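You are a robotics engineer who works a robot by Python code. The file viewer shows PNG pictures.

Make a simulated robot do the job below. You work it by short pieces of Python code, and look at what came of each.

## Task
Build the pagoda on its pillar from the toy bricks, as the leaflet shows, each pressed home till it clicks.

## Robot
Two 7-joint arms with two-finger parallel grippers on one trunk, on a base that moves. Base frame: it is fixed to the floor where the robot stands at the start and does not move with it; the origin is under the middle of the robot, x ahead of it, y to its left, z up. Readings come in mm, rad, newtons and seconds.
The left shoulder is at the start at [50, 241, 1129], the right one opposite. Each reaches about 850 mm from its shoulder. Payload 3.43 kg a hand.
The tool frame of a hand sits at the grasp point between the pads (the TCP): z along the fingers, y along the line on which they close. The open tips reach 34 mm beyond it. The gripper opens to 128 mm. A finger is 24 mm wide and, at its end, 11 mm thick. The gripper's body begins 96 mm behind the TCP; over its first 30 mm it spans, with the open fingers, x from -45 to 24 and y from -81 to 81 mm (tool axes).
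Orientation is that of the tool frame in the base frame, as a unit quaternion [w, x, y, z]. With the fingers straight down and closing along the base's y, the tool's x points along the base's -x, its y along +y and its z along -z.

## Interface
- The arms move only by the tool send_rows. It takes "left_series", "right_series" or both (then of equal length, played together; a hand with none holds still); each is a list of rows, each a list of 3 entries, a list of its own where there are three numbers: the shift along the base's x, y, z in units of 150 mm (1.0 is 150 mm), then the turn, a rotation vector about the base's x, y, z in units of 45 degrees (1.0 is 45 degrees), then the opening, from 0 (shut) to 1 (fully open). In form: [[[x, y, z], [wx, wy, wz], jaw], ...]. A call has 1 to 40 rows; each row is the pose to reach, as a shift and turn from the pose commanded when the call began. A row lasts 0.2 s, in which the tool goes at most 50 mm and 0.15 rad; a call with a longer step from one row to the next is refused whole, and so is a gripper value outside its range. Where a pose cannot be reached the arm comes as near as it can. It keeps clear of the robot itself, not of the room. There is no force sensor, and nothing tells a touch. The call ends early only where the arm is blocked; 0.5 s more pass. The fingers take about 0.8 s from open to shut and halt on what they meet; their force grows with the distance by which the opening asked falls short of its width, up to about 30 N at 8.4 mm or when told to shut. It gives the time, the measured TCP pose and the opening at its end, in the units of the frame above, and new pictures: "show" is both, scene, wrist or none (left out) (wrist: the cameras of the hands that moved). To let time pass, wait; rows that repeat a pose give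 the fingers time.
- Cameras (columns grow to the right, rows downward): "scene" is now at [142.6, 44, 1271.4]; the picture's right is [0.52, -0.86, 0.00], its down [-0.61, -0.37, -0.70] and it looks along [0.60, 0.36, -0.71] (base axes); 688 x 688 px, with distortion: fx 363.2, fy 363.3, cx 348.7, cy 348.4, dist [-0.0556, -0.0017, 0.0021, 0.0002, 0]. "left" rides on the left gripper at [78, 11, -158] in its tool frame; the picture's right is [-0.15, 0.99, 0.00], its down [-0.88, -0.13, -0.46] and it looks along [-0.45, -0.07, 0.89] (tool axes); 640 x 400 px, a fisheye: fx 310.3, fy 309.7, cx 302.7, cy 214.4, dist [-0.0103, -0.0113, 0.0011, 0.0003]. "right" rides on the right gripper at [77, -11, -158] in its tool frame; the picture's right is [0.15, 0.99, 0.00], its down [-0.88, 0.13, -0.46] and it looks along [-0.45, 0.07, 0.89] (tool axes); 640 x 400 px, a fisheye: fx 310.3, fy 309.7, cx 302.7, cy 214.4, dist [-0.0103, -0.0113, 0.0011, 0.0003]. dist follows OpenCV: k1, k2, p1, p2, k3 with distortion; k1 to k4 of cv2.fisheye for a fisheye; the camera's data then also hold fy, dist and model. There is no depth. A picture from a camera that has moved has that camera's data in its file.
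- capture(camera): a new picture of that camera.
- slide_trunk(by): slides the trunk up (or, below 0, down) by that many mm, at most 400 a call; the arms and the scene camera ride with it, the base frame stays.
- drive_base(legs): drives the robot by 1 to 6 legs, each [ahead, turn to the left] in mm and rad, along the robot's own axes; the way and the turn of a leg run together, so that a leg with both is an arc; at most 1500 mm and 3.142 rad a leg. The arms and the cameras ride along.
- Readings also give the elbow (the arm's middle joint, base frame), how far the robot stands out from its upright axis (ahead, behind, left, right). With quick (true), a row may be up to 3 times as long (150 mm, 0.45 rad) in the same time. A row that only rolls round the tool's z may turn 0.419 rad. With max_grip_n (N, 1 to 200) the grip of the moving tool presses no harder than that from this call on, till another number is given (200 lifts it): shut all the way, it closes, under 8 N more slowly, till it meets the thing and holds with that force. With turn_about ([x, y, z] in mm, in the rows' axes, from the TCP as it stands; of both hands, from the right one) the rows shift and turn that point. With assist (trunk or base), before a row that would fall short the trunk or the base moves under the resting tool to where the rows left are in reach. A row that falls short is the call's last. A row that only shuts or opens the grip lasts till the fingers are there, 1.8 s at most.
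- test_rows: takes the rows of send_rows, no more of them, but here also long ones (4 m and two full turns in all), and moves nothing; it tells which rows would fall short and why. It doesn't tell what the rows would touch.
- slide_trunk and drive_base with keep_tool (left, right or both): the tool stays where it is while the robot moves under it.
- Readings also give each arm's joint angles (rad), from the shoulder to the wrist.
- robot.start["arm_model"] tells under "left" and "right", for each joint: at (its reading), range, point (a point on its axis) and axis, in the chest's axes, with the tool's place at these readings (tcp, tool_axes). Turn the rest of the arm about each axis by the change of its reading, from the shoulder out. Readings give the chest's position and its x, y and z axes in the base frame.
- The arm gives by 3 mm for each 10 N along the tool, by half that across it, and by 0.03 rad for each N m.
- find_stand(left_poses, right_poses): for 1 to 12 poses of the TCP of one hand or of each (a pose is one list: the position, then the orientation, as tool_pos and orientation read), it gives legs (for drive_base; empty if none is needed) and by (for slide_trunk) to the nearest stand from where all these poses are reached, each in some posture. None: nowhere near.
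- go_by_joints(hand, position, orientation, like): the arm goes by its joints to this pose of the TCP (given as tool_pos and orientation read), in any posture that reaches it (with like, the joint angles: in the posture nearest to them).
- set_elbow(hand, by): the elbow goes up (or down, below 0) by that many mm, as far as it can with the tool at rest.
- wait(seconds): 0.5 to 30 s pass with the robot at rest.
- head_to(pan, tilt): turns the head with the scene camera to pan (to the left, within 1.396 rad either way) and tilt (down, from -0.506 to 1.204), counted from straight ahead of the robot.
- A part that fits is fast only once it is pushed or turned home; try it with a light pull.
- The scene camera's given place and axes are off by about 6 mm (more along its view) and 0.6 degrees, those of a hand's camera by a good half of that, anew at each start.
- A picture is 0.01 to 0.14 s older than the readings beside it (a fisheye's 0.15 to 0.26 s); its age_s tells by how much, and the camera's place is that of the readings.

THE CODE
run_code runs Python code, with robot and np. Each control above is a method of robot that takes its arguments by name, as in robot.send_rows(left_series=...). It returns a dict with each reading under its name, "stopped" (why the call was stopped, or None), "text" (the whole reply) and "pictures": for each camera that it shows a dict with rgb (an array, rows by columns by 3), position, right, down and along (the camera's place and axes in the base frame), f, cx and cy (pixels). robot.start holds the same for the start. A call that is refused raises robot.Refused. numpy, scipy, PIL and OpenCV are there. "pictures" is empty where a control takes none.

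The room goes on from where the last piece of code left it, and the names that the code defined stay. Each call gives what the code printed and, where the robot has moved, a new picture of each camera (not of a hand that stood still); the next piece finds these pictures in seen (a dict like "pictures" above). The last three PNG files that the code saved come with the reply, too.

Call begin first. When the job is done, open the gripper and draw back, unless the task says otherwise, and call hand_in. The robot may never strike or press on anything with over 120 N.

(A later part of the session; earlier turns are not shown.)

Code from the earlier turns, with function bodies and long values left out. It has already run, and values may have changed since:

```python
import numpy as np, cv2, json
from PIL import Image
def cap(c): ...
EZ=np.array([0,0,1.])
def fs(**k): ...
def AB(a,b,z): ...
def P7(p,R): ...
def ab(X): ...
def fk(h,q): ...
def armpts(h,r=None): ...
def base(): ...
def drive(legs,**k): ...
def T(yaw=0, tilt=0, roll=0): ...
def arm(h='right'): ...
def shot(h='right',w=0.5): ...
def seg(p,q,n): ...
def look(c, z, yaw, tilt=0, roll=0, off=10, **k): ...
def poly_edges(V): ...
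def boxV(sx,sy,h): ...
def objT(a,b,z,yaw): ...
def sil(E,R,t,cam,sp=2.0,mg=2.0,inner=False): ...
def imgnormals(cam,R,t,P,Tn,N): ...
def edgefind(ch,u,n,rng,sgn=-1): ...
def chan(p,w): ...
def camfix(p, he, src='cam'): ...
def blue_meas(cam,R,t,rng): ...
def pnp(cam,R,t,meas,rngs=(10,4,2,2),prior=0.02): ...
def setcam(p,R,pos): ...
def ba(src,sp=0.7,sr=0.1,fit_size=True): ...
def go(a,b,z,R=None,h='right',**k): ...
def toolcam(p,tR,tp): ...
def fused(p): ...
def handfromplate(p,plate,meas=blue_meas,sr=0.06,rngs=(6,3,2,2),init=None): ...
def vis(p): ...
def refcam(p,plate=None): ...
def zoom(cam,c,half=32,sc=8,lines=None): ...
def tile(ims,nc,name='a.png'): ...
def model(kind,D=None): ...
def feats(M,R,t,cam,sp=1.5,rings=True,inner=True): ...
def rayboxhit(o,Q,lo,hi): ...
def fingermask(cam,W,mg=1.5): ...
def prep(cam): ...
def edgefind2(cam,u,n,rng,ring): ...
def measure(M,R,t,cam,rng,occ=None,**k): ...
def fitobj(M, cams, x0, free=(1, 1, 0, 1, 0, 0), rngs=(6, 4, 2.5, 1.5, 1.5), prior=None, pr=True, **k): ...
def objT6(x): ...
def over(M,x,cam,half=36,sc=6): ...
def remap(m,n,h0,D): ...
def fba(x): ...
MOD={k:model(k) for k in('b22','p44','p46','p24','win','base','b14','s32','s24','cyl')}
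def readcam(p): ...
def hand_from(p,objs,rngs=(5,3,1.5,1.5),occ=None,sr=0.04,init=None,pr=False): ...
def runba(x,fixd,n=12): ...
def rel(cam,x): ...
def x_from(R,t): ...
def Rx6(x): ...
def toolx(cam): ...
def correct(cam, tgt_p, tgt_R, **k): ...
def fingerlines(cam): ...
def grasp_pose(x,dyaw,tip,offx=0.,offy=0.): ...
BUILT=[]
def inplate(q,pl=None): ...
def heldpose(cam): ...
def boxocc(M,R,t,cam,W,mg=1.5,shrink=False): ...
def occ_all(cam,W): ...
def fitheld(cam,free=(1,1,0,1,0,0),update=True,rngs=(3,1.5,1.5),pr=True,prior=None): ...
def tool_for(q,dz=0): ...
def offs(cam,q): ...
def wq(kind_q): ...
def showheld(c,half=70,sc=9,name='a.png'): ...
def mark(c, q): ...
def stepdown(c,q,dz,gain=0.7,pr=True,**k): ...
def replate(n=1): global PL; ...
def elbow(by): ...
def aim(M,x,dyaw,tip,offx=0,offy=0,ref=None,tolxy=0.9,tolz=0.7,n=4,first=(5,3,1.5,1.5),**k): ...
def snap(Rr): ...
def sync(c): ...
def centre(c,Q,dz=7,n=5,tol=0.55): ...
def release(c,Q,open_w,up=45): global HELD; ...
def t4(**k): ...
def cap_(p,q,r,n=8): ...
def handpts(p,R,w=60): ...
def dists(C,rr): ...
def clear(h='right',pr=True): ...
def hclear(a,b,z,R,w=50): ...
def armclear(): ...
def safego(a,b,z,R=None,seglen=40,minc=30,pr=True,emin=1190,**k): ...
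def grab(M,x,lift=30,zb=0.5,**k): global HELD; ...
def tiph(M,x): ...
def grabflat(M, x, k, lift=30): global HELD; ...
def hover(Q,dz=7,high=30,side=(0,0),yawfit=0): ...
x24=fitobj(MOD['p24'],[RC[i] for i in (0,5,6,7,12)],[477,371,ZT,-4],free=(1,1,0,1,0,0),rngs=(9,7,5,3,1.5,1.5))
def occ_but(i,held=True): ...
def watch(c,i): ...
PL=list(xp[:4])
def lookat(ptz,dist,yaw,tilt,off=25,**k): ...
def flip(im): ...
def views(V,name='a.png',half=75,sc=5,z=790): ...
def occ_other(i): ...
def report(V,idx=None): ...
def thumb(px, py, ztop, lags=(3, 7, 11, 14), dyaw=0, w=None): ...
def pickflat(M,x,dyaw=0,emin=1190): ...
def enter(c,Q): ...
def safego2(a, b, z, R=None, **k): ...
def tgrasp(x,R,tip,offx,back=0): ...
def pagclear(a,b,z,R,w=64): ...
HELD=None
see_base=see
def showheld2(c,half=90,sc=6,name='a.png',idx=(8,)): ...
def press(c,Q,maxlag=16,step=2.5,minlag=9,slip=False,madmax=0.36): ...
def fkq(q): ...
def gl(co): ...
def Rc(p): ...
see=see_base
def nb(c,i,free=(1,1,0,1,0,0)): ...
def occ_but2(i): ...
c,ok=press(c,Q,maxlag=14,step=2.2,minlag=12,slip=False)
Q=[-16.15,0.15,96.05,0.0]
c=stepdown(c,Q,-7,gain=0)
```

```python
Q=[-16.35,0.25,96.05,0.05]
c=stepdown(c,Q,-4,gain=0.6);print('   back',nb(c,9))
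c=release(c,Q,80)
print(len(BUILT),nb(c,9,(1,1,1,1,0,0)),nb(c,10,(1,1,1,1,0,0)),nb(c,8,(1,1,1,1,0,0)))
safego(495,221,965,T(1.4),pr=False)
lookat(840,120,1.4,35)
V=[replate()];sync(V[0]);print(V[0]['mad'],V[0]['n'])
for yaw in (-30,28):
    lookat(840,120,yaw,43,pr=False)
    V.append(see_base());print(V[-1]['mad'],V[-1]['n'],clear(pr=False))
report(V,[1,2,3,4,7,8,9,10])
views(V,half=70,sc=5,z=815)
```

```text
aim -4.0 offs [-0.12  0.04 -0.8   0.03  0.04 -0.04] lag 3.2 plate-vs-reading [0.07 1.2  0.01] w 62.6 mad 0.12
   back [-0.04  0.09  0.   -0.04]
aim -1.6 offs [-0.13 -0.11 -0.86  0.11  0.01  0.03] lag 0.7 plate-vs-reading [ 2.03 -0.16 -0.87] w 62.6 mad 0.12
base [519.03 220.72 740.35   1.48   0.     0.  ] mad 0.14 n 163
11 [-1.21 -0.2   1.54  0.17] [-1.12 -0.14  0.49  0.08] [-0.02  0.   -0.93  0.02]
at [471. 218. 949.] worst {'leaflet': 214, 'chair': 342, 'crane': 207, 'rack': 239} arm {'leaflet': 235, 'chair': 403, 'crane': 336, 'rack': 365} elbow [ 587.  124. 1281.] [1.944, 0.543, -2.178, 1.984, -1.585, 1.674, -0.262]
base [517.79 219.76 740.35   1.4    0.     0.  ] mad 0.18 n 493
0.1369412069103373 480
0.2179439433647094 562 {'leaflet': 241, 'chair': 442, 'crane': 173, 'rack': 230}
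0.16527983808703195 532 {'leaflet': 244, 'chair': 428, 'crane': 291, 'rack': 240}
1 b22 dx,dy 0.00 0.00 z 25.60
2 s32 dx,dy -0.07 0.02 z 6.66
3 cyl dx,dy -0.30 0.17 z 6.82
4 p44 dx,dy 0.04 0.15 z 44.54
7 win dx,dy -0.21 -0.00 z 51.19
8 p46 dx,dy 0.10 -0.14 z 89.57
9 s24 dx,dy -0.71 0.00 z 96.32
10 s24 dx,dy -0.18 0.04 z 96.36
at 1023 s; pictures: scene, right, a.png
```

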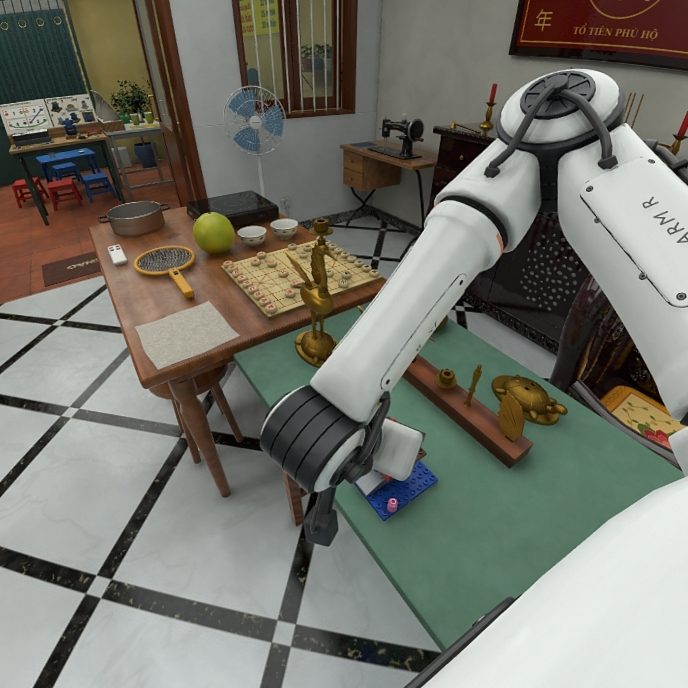

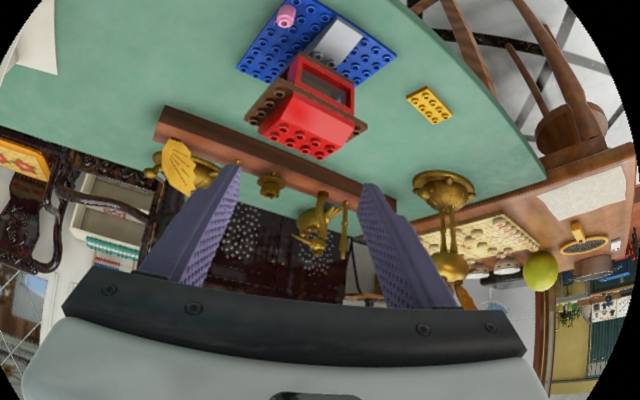

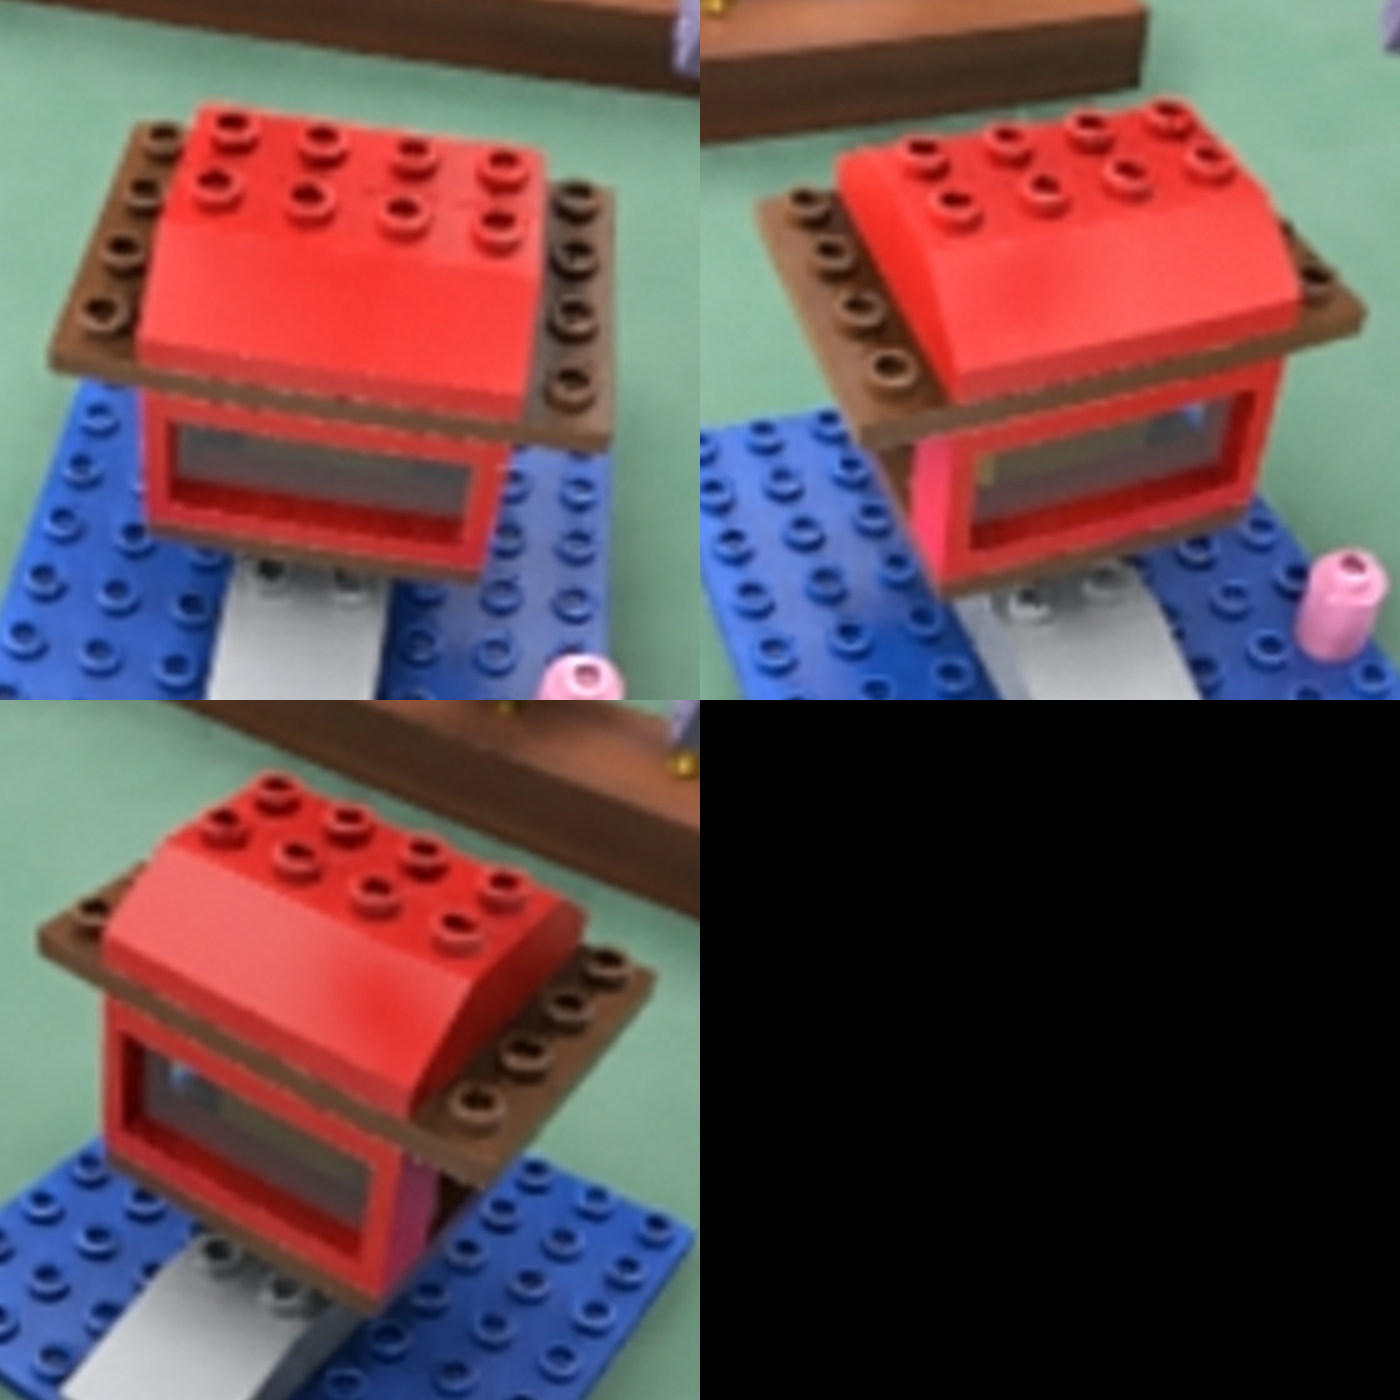

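```python
safego(480,260,985,T(5,15))
safego(477,374,940,T(-4),jaw=80/128)
M=MOD['p24'];gp,gR=grasp_pose(x24,0,50);print(pagclear(*ab(gp),gR,80),pagclear(*ab(gp-EZ*50),gR,80),hclear(*ab(gp-EZ*50),gR,80))
safego(*ab(gp),gR)
c=readcam(shot());sync(c);x24=fitobj(M,[c],x24)
Image.fromarray(over(M,x24,c,80,6)).save('a.png')
```

```text
at [480. 262. 985.] worst {'leaflet': 222, 'chair': 360, 'crane': 184, 'rack': 238} arm {'leaflet': 222, 'chair': 360, 'crane': 322, 'rack': 370} elbow [ 647.   75. 1290.] [2.051, 0.791, -2.115, 1.894, -1.475, 1.497, -0.665]
at [478. 375. 938.] worst {'leaflet': 218, 'chair': 357, 'crane': 69, 'rack': 233} arm {'leaflet': 218, 'chair': 365, 'crane': 216, 'rack': 322} elbow [ 615.  117. 1244.] [1.812, 0.654, -2.04, 1.297, -1.293, 1.326, -0.958]
40.957674363704875 32.77693123571626 {'leaflet': 379, 'chair': 506, 'crane': 79, 'rack': 181}
at [478. 376. 825.] worst {'leaflet': 204, 'chair': 360, 'crane': 66, 'rack': 194} arm {'leaflet': 204, 'chair': 361, 'crane': 172, 'rack': 255} elbow [ 601.  132. 1185.] [1.581, 0.599, -2.063, 1.196, -1.372, 1.131, -0.96]
p24 [477.71 374.1  740.35  -4.2    0.     0.  ] mad 0.17 n 228
at 1031 s; pictures: scene, right, a.png
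```

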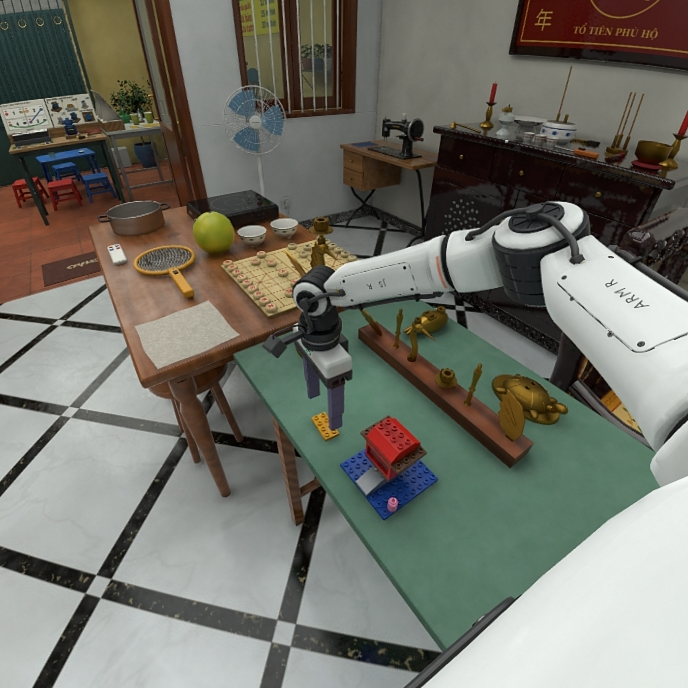

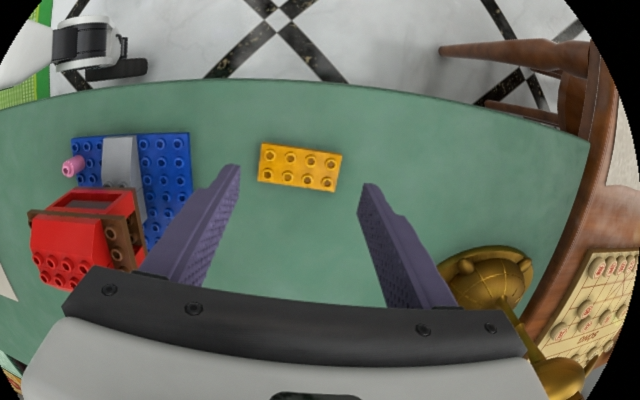

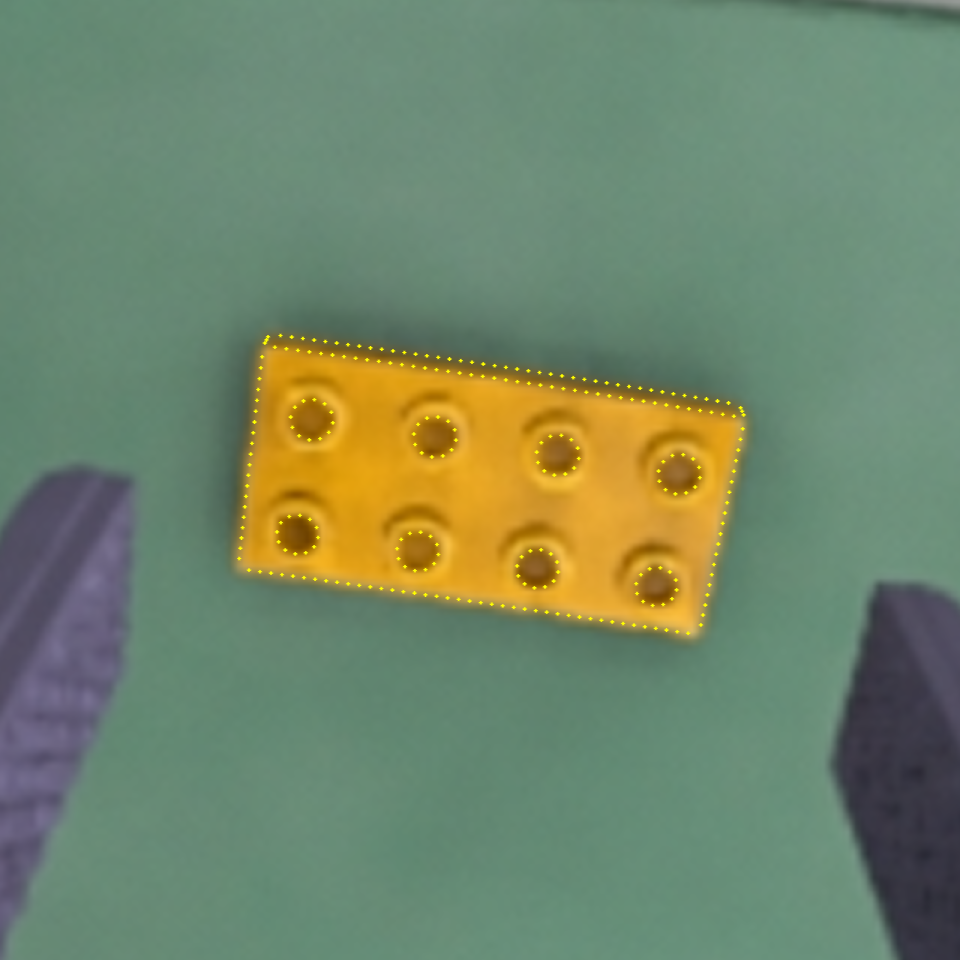

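```python
x24,c=pickflat(M,x24,0,emin=1150)
fitheld(c,(1,1,0,1,0,0));sync(c);print(HELD['rel'][1],HELD['rel'][0].as_euler('xyz',degrees=True))
```

```text
at [478. 374. 810.] worst {'leaflet': 201, 'chair': 360, 'crane': 80, 'rack': 189} arm {'leaflet': 201, 'chair': 360, 'crane': 169, 'rack': 246} elbow [ 600.  132. 1177.] [1.552, 0.597, -2.063, 1.183, -1.381, 1.1, -0.967]
 obj [476.65 373.79 740.35  -4.21] to go [ -0.81  -0.17 -19.95] [-0.11 -0.19 -0.29]
 obj [476.89 373.92 740.35  -4.21] to go [ 0.15  0.28 -0.86] [-0.05 -0.12  0.26]
 obj [476.79 373.98 740.35  -4.22] to go [ -0.06   0.34 -11.91] [-0.05 -0.12  0.32]
 obj [478.43 372.96 740.35  -4.27] to go [-0.17  0.17 -0.02] [ 0.15  0.28 -0.24]
clear {'leaflet': 198, 'chair': 367, 'crane': 79, 'rack': 182} elbow [ 590.  136. 1158.] q [1.484, 0.56, -2.065, 1.117, -1.391, 1.059, -0.981]
tip 0.35
width 62.9
p24 [476.81 373.53 740.55  -3.55   0.     0.  ] mad 0.16 n 199
  z before 34.34364515511176 rel [-0.12  0.38 34.42]
width 62.9
  in hand [-0.85  0.46 35.77] turn vs before [ 0.16 -1.15 -0.06]
  in hand [-0.7   0.46 35.54] turn vs before [ 0.   -0.   -0.57]
  in hand [-0.17  0.4  34.34] turn vs before [ 0. -0. -0.]
  in hand [-0.2   0.4  34.34] turn vs before [ 0.   -0.   -0.58]
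[-0.2   0.4  34.34] [-180.      0.    179.42]
at 1040 s; pictures: scene, right, a.png
```

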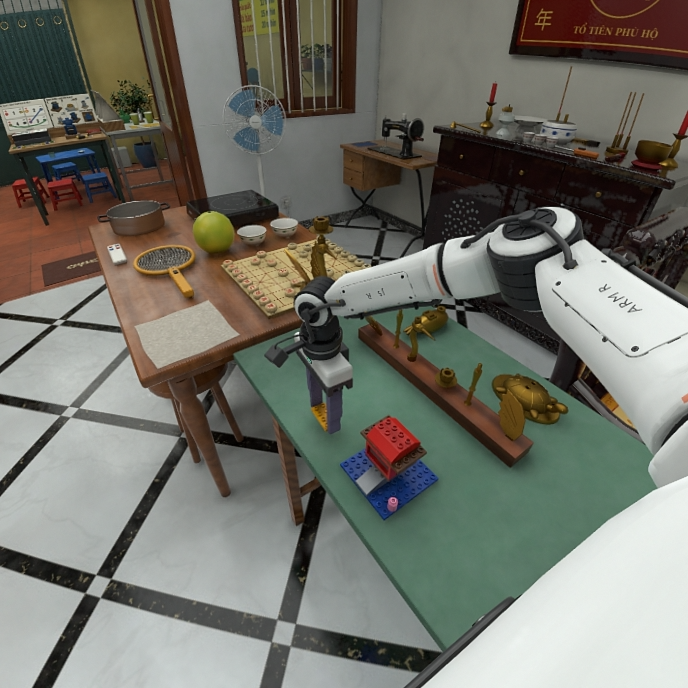

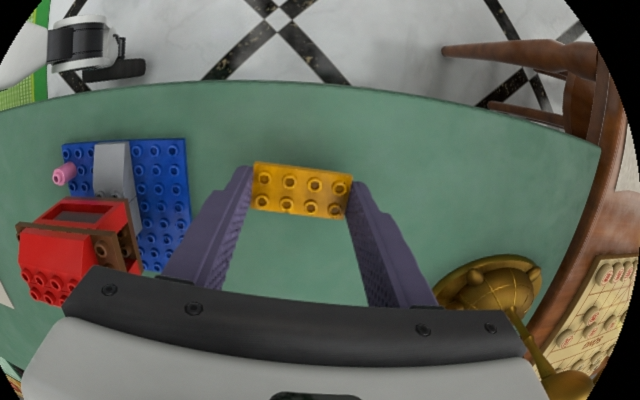

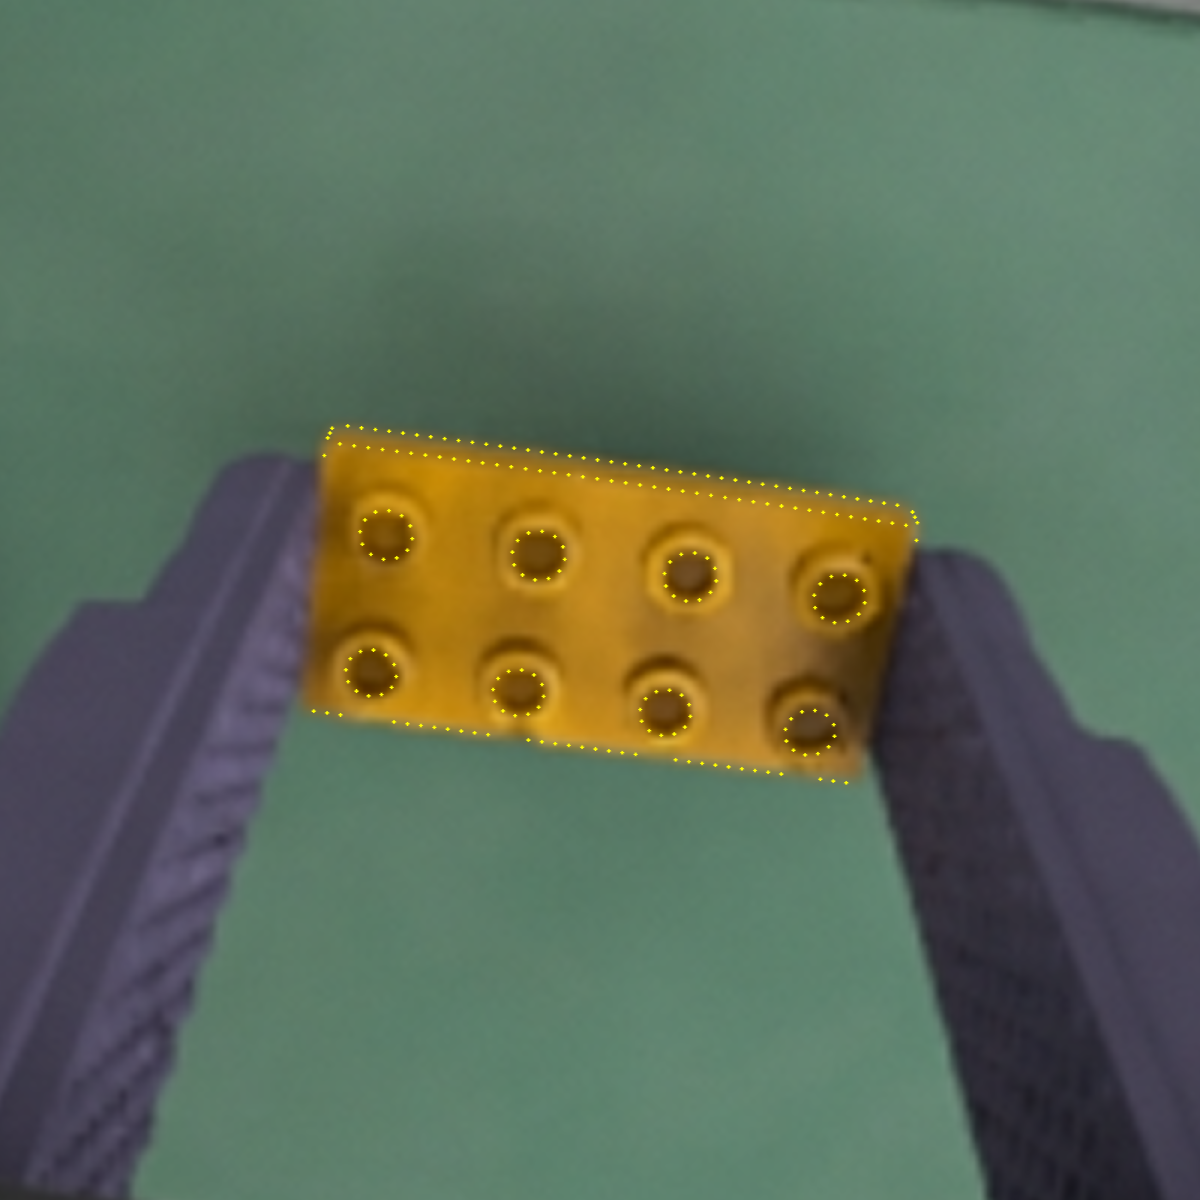

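```python
HELD['rel']=(HELD['rel'][0],np.r_[HELD['rel'][1][:2],34.8]);fitheld(c,(1,1,0,1,0,0))
safego(478,365,950,T(-2))
Q=[-0.4,0.25,115.3,0.05]
tp,tR=tool_for(Q,60);print(ab(tp),np.degrees((tR*T(0).inv()).as_rotvec()))
safego(*ab(tp+AB(30,0,0)),tR)
c=replate();sync(c);print('plate',np.round(PL,2),'mad %.2f'%c['mad'],c['n'])
for i in (8,9,10): print(i,BUILT[i][1],nb(c,i),nb(c,i,(1,1,1,1,0,0)))
showheld2(c,half=110,sc=5,idx=(8,9,10))
```

```text
in hand [-0.39  0.42 34.8 ] turn vs before [-0.  0. -0.]
at [479. 367. 950.] worst {'leaflet': 205, 'chair': 356, 'crane': 67, 'rack': 203} arm {'leaflet': 217, 'chair': 360, 'crane': 227, 'rack': 325} elbow [ 623.  110. 1248.] [1.829, 0.689, -2.026, 1.351, -1.306, 1.34, -0.96]
[517.   219.57 950.45] [-0.    0.    0.88]
at [547. 223. 950.] worst {'leaflet': 169, 'chair': 306, 'crane': 83, 'rack': 180} arm {'leaflet': 169, 'chair': 306, 'crane': 340, 'rack': 302} elbow [ 722.  -17. 1236.] [1.979, 1.216, -2.087, 1.97, -1.492, 1.398, -0.88]
base [517.83 219.54 740.35   1.28   0.     0.  ] mad 0.11 n 227
plate [517.83 219.54 740.35   1.28] mad 0.11 225
8 [-0.4, 0.22, 89.65, 0.1] [-0.2   0.14  0.    0.1 ] [ 0.13  0.15 -1.46  0.1 ]
9 [15.6, 0.25, 96.1, 180.1] [-0.27  0.11  0.    0.12] [-0.52  0.08  0.81  0.17]
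10 [-16.35, 0.25, 96.05, 0.05] [-0.53  0.06  0.    0.21] [-0.53  0.06  0.02  0.21]
at 1047 s; pictures: scene, right, a.png
```

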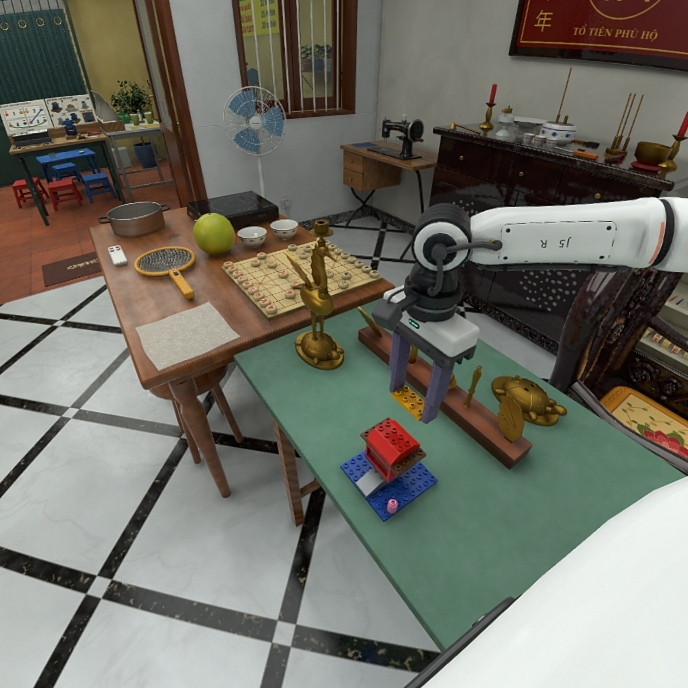

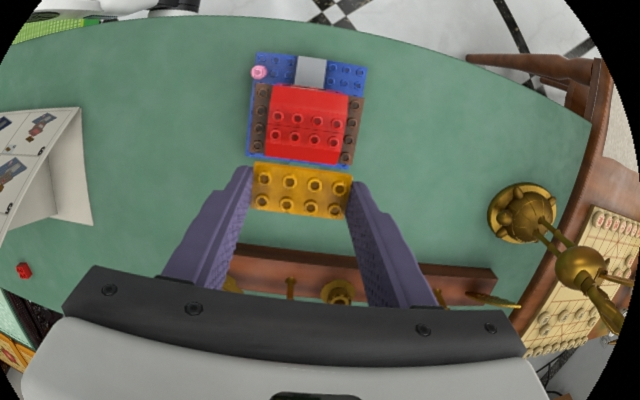

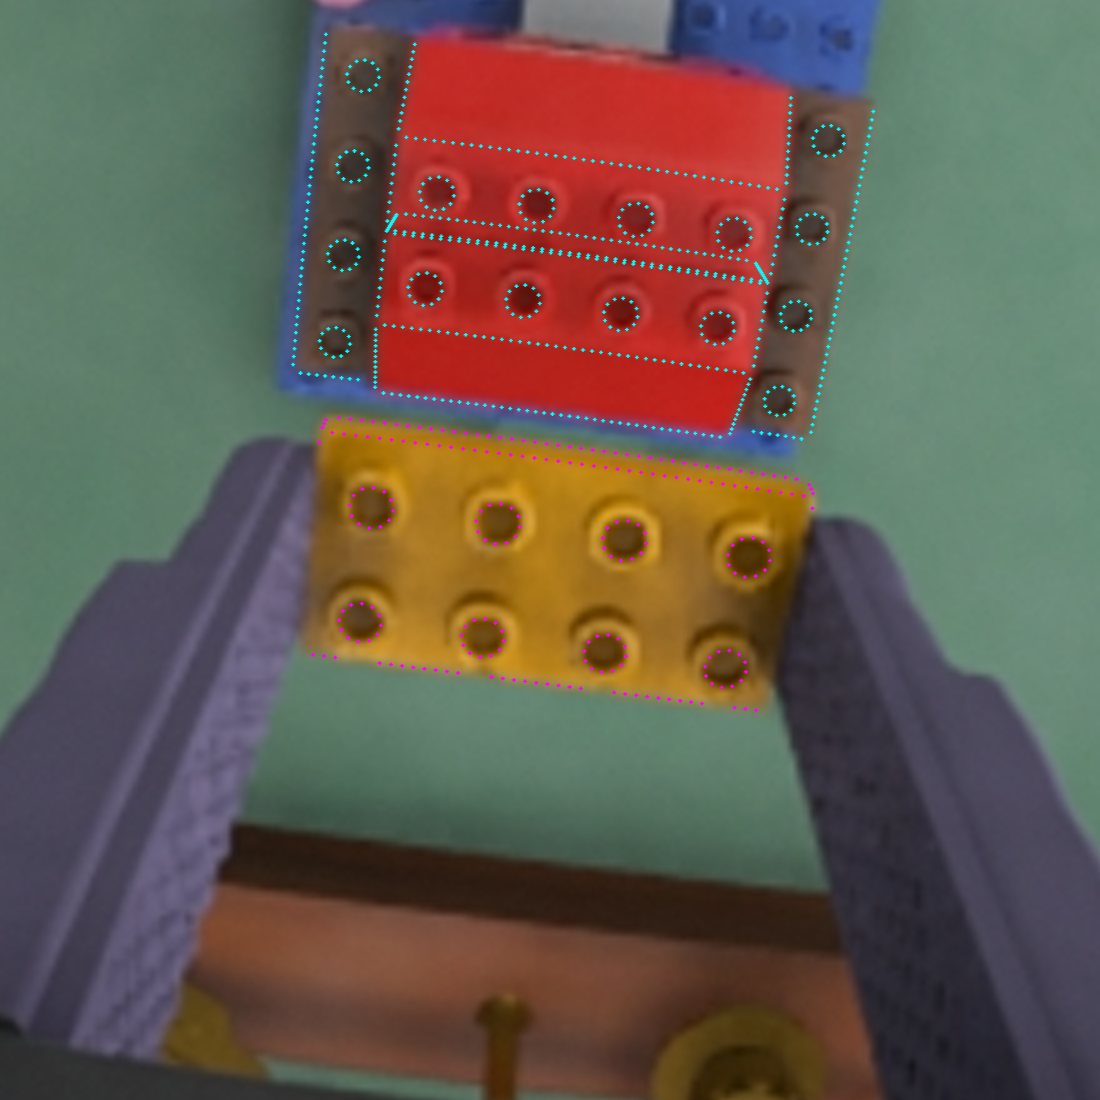

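```python
Q=[-0.7,0.33,115.3,0.18];Qs=[Q[0]+17,Q[1],Q[2],Q[3]]
fitheld(c,(1,1,0,1,0,0))
correct(c,*tool_for(Qs,24),quiet=True,step=12,tol=9);c=see();print(offs(c,Q),c['mad'],c['n'],nb(c,10))
correct(c,*tool_for(Qs,11),quiet=True,step=6,tol=9)
for i in range(3):
    c=see();print(offs(c,Q),'mad %.2f'%c['mad'],c['n'],'front',nb(c,10),nb(c,10,(1,1,1,1,0,0)),'roof',nb(c,8));fitheld(c,(1,1,1,1,0,0),False)
showheld2(c,idx=(8,10))
```

```text
in hand [-0.35  0.43 34.8 ] turn vs before [-0.   -0.    0.08]
[17.02  0.64 22.8   0.07  0.36 -0.03] 0.10838463322471818 192 [-0.28  0.02  0.    0.37]
[16.79 -0.31 11.76  0.22 -0.34 -0.04] mad 0.10 203 front [-0.33 -0.13  0.    0.16] [-0.35 -0.14  0.14  0.15] roof [-0.48 -0.06  0.    0.09]
  in hand [-0.3   0.41 34.8 ] turn vs before [-0. -0. -0.]
[16.78 -0.39 11.86  0.22 -0.35 -0.05] mad 0.11 207 front [-0.34 -0.14  0.    0.18] [-0.38 -0.16  0.18  0.18] roof [-0.42 -0.06  0.    0.02]
  in hand [-0.27  0.42 34.71] turn vs before [ 0.    0.   -0.01]
[16.81 -0.36 11.76  0.22 -0.35 -0.06] mad 0.10 207 front [-0.35 -0.12  0.    0.16] [-0.37 -0.13  0.13  0.15] roof [-0.41 -0.08  0.   -0.03]
  in hand [-0.27  0.41 34.71] turn vs before [ 0.   -0.   -0.03]
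at 1051 s; pictures: scene, right, a.png
```

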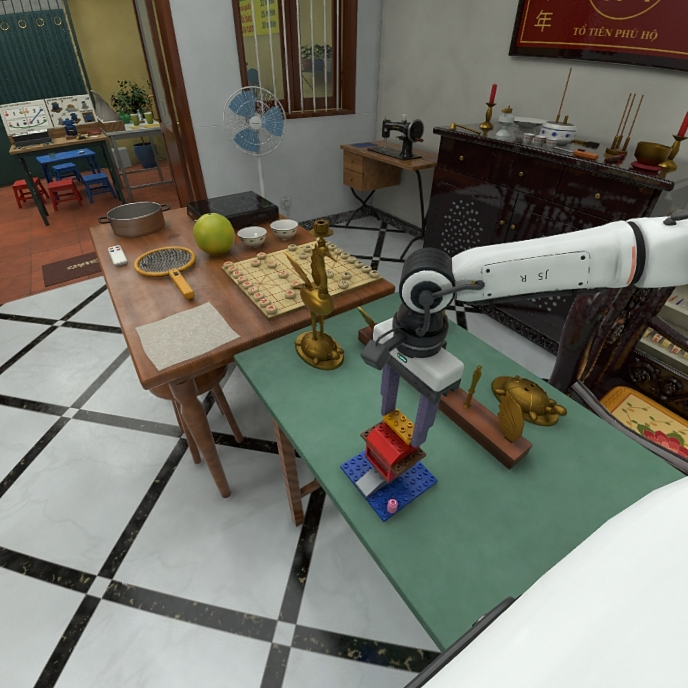

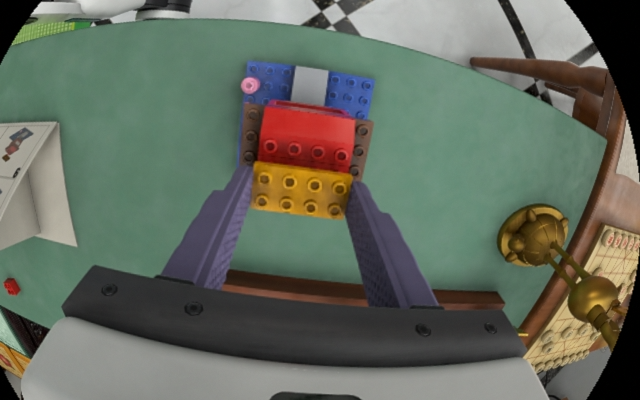

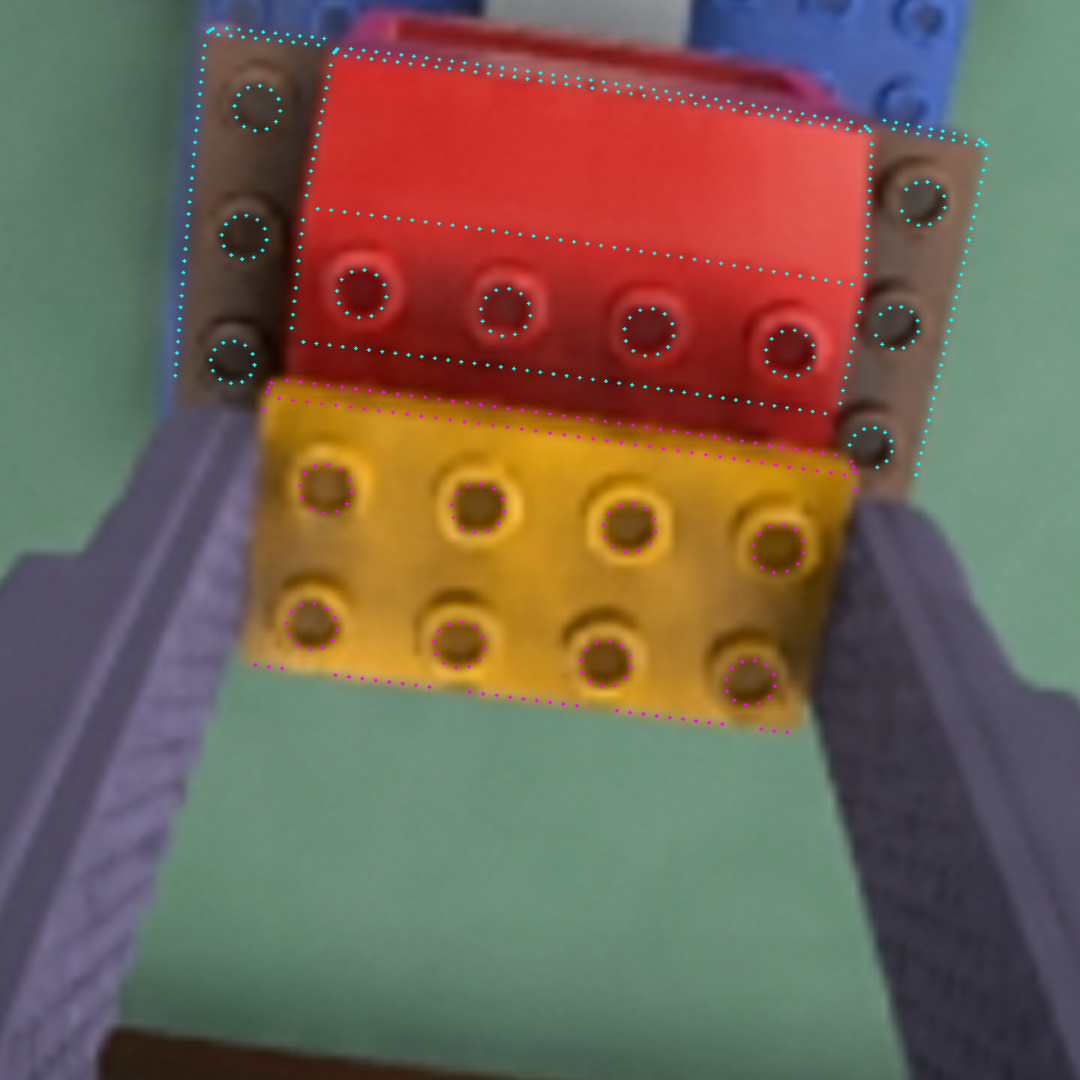

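```python
Q=[-0.72,0.15,115.3,0.2]
fitheld(c,(1,1,0,1,0,0))
correct(c,*tool_for(Q,9.5),quiet=True,step=8,tol=9);c=see();print(offs(c,Q))
c=centre(c,Q,7.5,tol=0.45);print(nb(c,10),nb(c,8))
c=enter(c,Q);print(nb(c,10),nb(c,8))
showheld2(c,idx=(8,10))
```

```text
in hand [-0.31  0.42 34.8 ] turn vs before [ 0.   -0.   -0.03]
[-0.04 -0.27  9.53 -0.24 -0.03  0.34]
 centre [-0.13 -0.36  7.78  0.08  0.31 -0.13]
[ 0.47 -0.19  0.    0.04] [-0.69  0.05  0.   -0.15]
aim 5.3 offs [ 0.58  0.45  4.95  0.09  0.39 -0.04] lag -0.3 plate-vs-reading [1.26 0.5  0.06] w 62.9 mad 0.13
aim 5.0 offs [-0.2  -0.39  4.09  0.05  0.34 -0.14] lag -0.9 plate-vs-reading [0.49 1.05 0.13] w 62.9 mad 0.12
aim 3.5 offs [-0.05  0.32  3.49  0.09  0.31 -0.01] lag -0.0 plate-vs-reading [2.16 0.55 0.02] w 62.9 mad 0.11
aim 2.0 offs [-0.27  0.2   3.62  0.09  0.32 -0.11] lag 1.6 plate-vs-reading [ 2.23  0.6  -0.21] w 62.9 mad 0.12
[ 0.41 -0.07  0.    0.06] [-0.96 -0.05  0.   -0.6 ]
at 1058 s; pictures: scene, right, a.png
```

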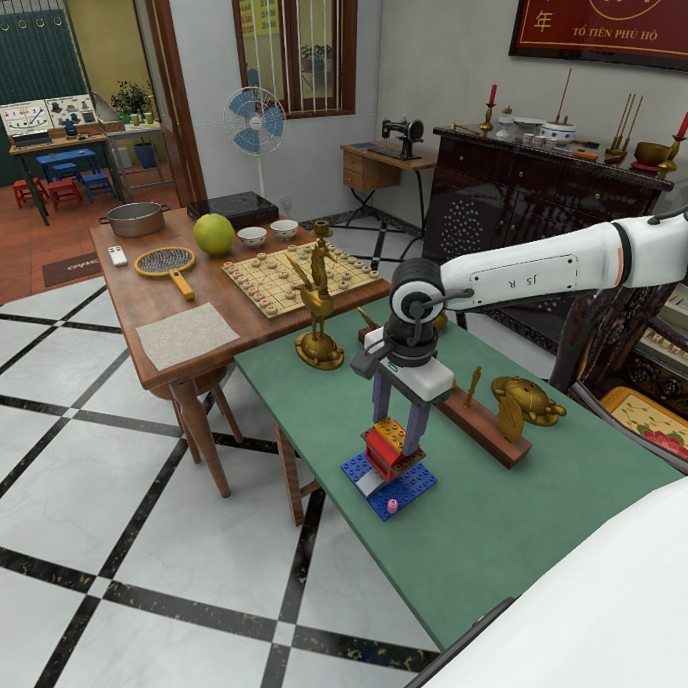

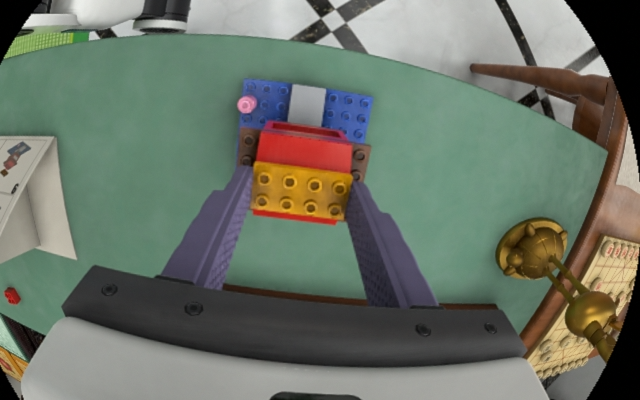

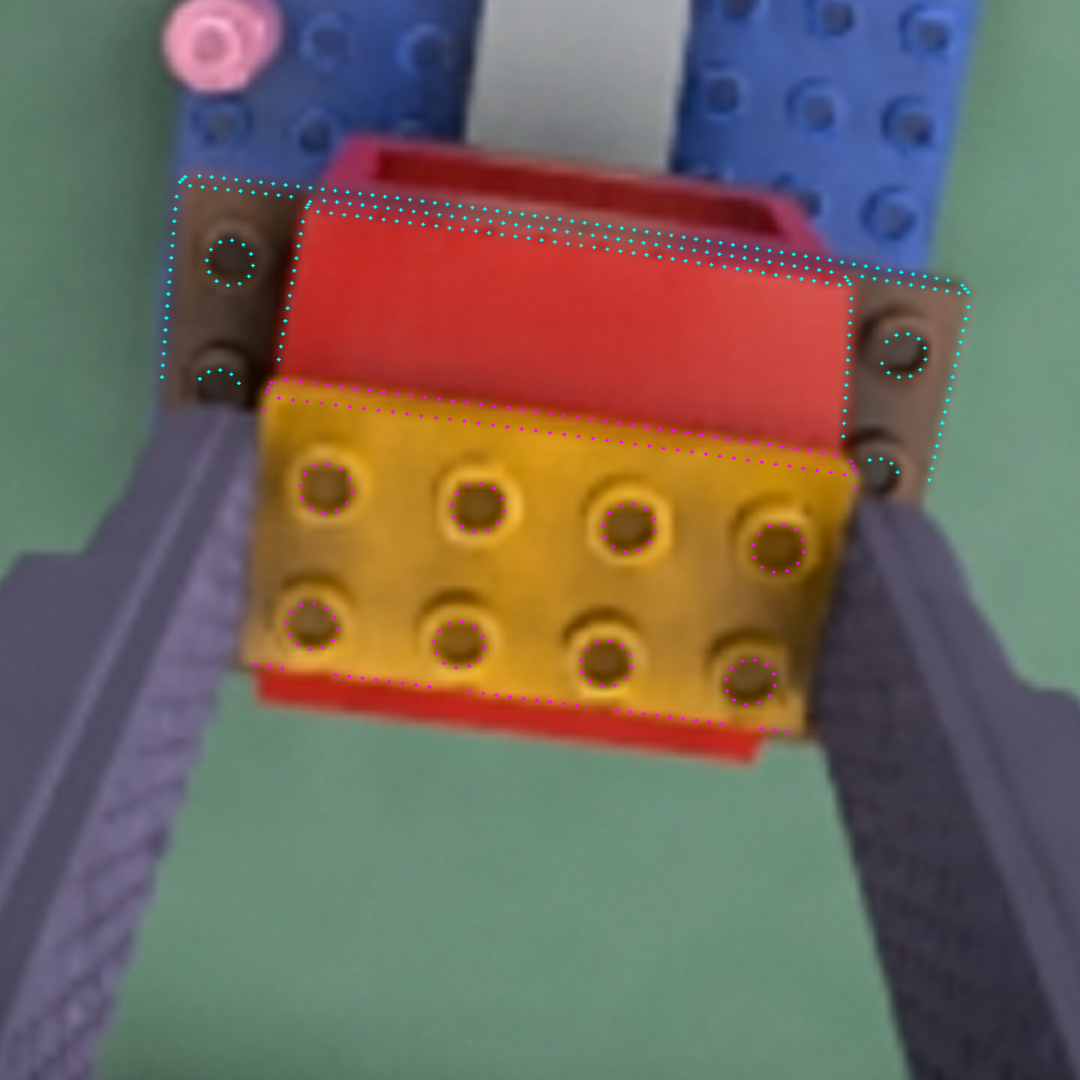

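```python
Q=[-0.72,0.3,115.3,0.2]
c,ok=press(c,Q,maxlag=13.5,step=2.2,minlag=11.5,slip=True);print(ok,nb(c,8))
showheld2(c,idx=(8,10))
```

```text
aim -0.2 offs [-0.5  -0.11  3.03  0.15  0.15 -0.1 ] lag 3.2 plate-vs-reading [ 1.77  1.   -0.86] w 62.9 mad 0.11
  in hand [-0.52  0.35 34.99] turn vs before [ 0.33 -0.86  0.19]
aim -2.4 offs [-0.44  0.11  2.82  0.1  -0.   -0.09] lag 5.2 plate-vs-reading [ 1.27  1.02 -0.87] w 62.9 mad 0.13
  in hand [-0.54  0.37 34.99] turn vs before [ 0.29 -0.95  0.18]
aim -4.6 offs [-0.41  0.21  2.6   0.13 -0.02 -0.11] lag 7.2 plate-vs-reading [ 1.13  1.15 -0.93] w 62.9 mad 0.12
  in hand [-0.56  0.39 35.04] turn vs before [ 0.2  -0.9   0.14]
aim -6.8 offs [-0.75  0.01  0.21  0.3  -0.1  -0.14] lag 7.0 plate-vs-reading [1.36 0.45 0.3 ] w 62.9 mad 0.12
  in hand [-0.7   0.45 35.28] turn vs before [ 0.14 -1.15  0.12]
aim -9.0 offs [-0.65 -0.04  0.03  0.32 -0.05 -0.18] lag 9.0 plate-vs-reading [1.2  0.45 0.38] w 62.9 mad 0.13
  in hand [-0.73  0.45 35.33] turn vs before [ 0.19 -1.24  0.12]
aim -11.2 offs [-0.48  0.06  0.26  0.04 -0.07  0.  ] lag 11.5 plate-vs-reading [ 1.16  0.4  -0.31] w 62.9 mad 0.10
  in hand [-0.75  0.51 35.38] turn vs before [-0.25 -1.17 -0.04]
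aim -13.4 offs [-0.69 -0.02 -0.35  0.03 -0.12 -0.16] lag 13.0 plate-vs-reading [ 1.37  0.72 -0.31] w 62.8 mad 0.11
  in hand [-0.74  0.44 35.1 ] turn vs before [-0.1  -1.5  -0.01]
aim -15.6 offs [-0.62  0.05 -0.4   0.12 -0.03 -0.24] lag 15.2 plate-vs-reading [ 1.41  1.24 -0.34] w 62.8 mad 0.11
  in hand [-0.81  0.43 35.12] turn vs before [ 0.18 -1.75  0.05]
limit; travel 4.01
False [-0.78 -0.26  0.   -0.61]
at 1065 s; pictures: scene, right, a.png
```

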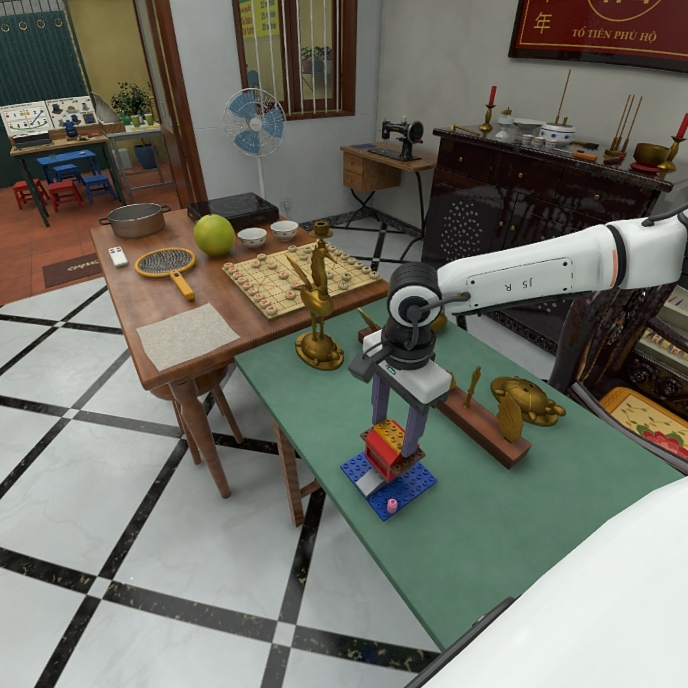

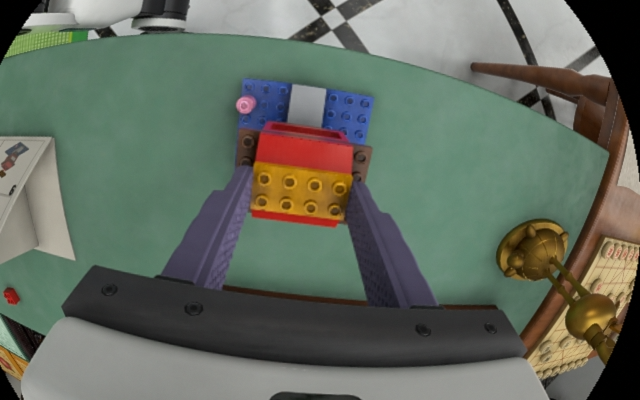

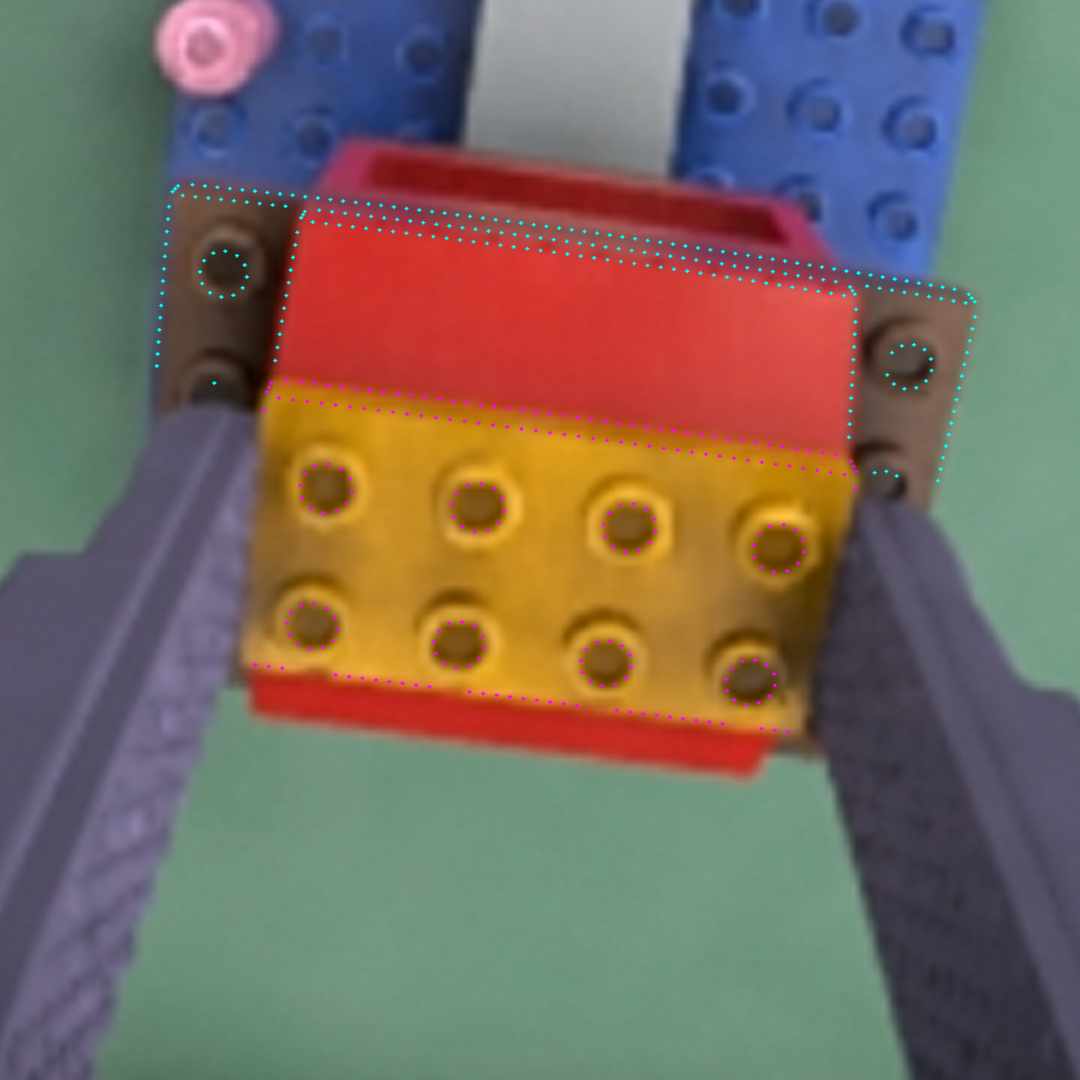

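```python
Q=[-0.45,0.25,115.3,0.2]
c=stepdown(c,Q,-13,gain=0.8);print(nb(c,8))
c=stepdown(c,Q,-8,gain=0.6);print(nb(c,8))
c=stepdown(c,Q,-4,gain=0.0);print(nb(c,8))
c=release(c,Q,82)
print(len(BUILT),nb(c,11,(1,1,1,1,0,0)),nb(c,8))
safego(490,220,985,T(1.4),pr=False)
lookat(842,130,1.4,35)
V=[replate()];sync(V[0]);print(V[0]['mad'],V[0]['n'])
for yaw in (-30,26):
    lookat(842,130,yaw,45,pr=False)
    V.append(see_base());print(V[-1]['mad'],V[-1]['n'],clear(pr=False))
report(V,[2,3,4,7,8,9,10,11])
views(V,half=70,sc=5,z=820)
```

```text
aim -13.0 offs [-0.85  0.14 -0.62  0.12 -0.02 -0.22] lag 12.4 plate-vs-reading [ 1.37  1.29 -0.08] w 62.8 mad 0.11
[-0.89 -0.13  0.   -0.35]
aim -8.0 offs [-0.7  -0.07 -0.56  0.22  0.08 -0.22] lag 7.4 plate-vs-reading [ 1.68  0.54 -0.14] w 62.8 mad 0.12
[-0.8  -0.29  0.   -0.42]
aim -4.0 offs [-0.24 -0.2  -0.62  0.29  0.34 -0.22] lag 3.4 plate-vs-reading [ 0.84  1.34 -0.39] w 62.8 mad 0.10
[-1.22 -0.38  0.   -0.3 ]
aim -1.4 offs [ 0.07 -0.22 -0.45  0.3   0.5  -0.21] lag 1.0 plate-vs-reading [ 1.16  0.81 -0.58] w 62.8 mad 0.13
base [520.09 220.43 740.35   1.53   0.     0.  ] mad 0.10 n 144
12 [ 1.26  0.56 -5.81 -0.41] [-0.51 -0.3   0.   -0.54]
right t=1072.4 pos [431.7 344.9 954. ] err [  1.12   2.81 -10.11] roterr(deg) [ 0.08 -0.11 -0.04] w 81.9 stop None
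clock: 1072.4
left_tool_pos: [-55.7, 81.1, 1139.4]
left_orientation: [0.002, 0.791, -0.612, 0.002]
left_width: 127.9
left_joint angles: [-0.23, 2.203, 0.819, 2.306, 2.361, -1.497, 1.042]
left_elbow: [-257.1, -140.7, 1382.6]
right_tool_pos: [431.7, 344.9, 954.0]
right_orientation: [0.001, -0.14, 0.99, 0.001]
right_width: 81.9
right_joint angles: [1.972, 1.121, -2.075, 2.014, -1.477, 1.374, -0.757]
right_elbow: [684.5, 194.7, 1247.3]
right joints allow a turn about the tool's z of: [3.84, -2.094]
trunk travel left (down, up): [-369.0, 32.0]
robot x, y, heading: [236.0, -122.5, 1.824]
stands out: [470.0, 280.0, 552.0, 582.0]
chest position: [235.1, -123.3, 1197.2]
chest axes: [[-0.2505, 0.9681, 0.0], [-0.9681, -0.2505, 0.0], [0.0, 0.0, 1.0]]
head pan, tilt: [-0.6, 0.698]
Traceback (most recent call last):
  File "code138", line 7, in <module>
    safego(490,220,985,T(1.4),pr=False)
    ~~~~~~^^^^^^^^^^^^^^^^^^^^^^^^^^^^^
  File "code52", line 13, in safego
    mv('right',p,Ri,quiet=True,tol=9,**k);cl=clear(pr=False)
    ~~^^^^^^^^^^^^^^^^^^^^^^^^^^^^^^^^^^^
  File "code10", line 21, in mv
    print(r['text']); resync(h); raise Miss()
                                 ^^^^^^^^^^^^
Miss
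at 1072 s; pictures: scene, right
```

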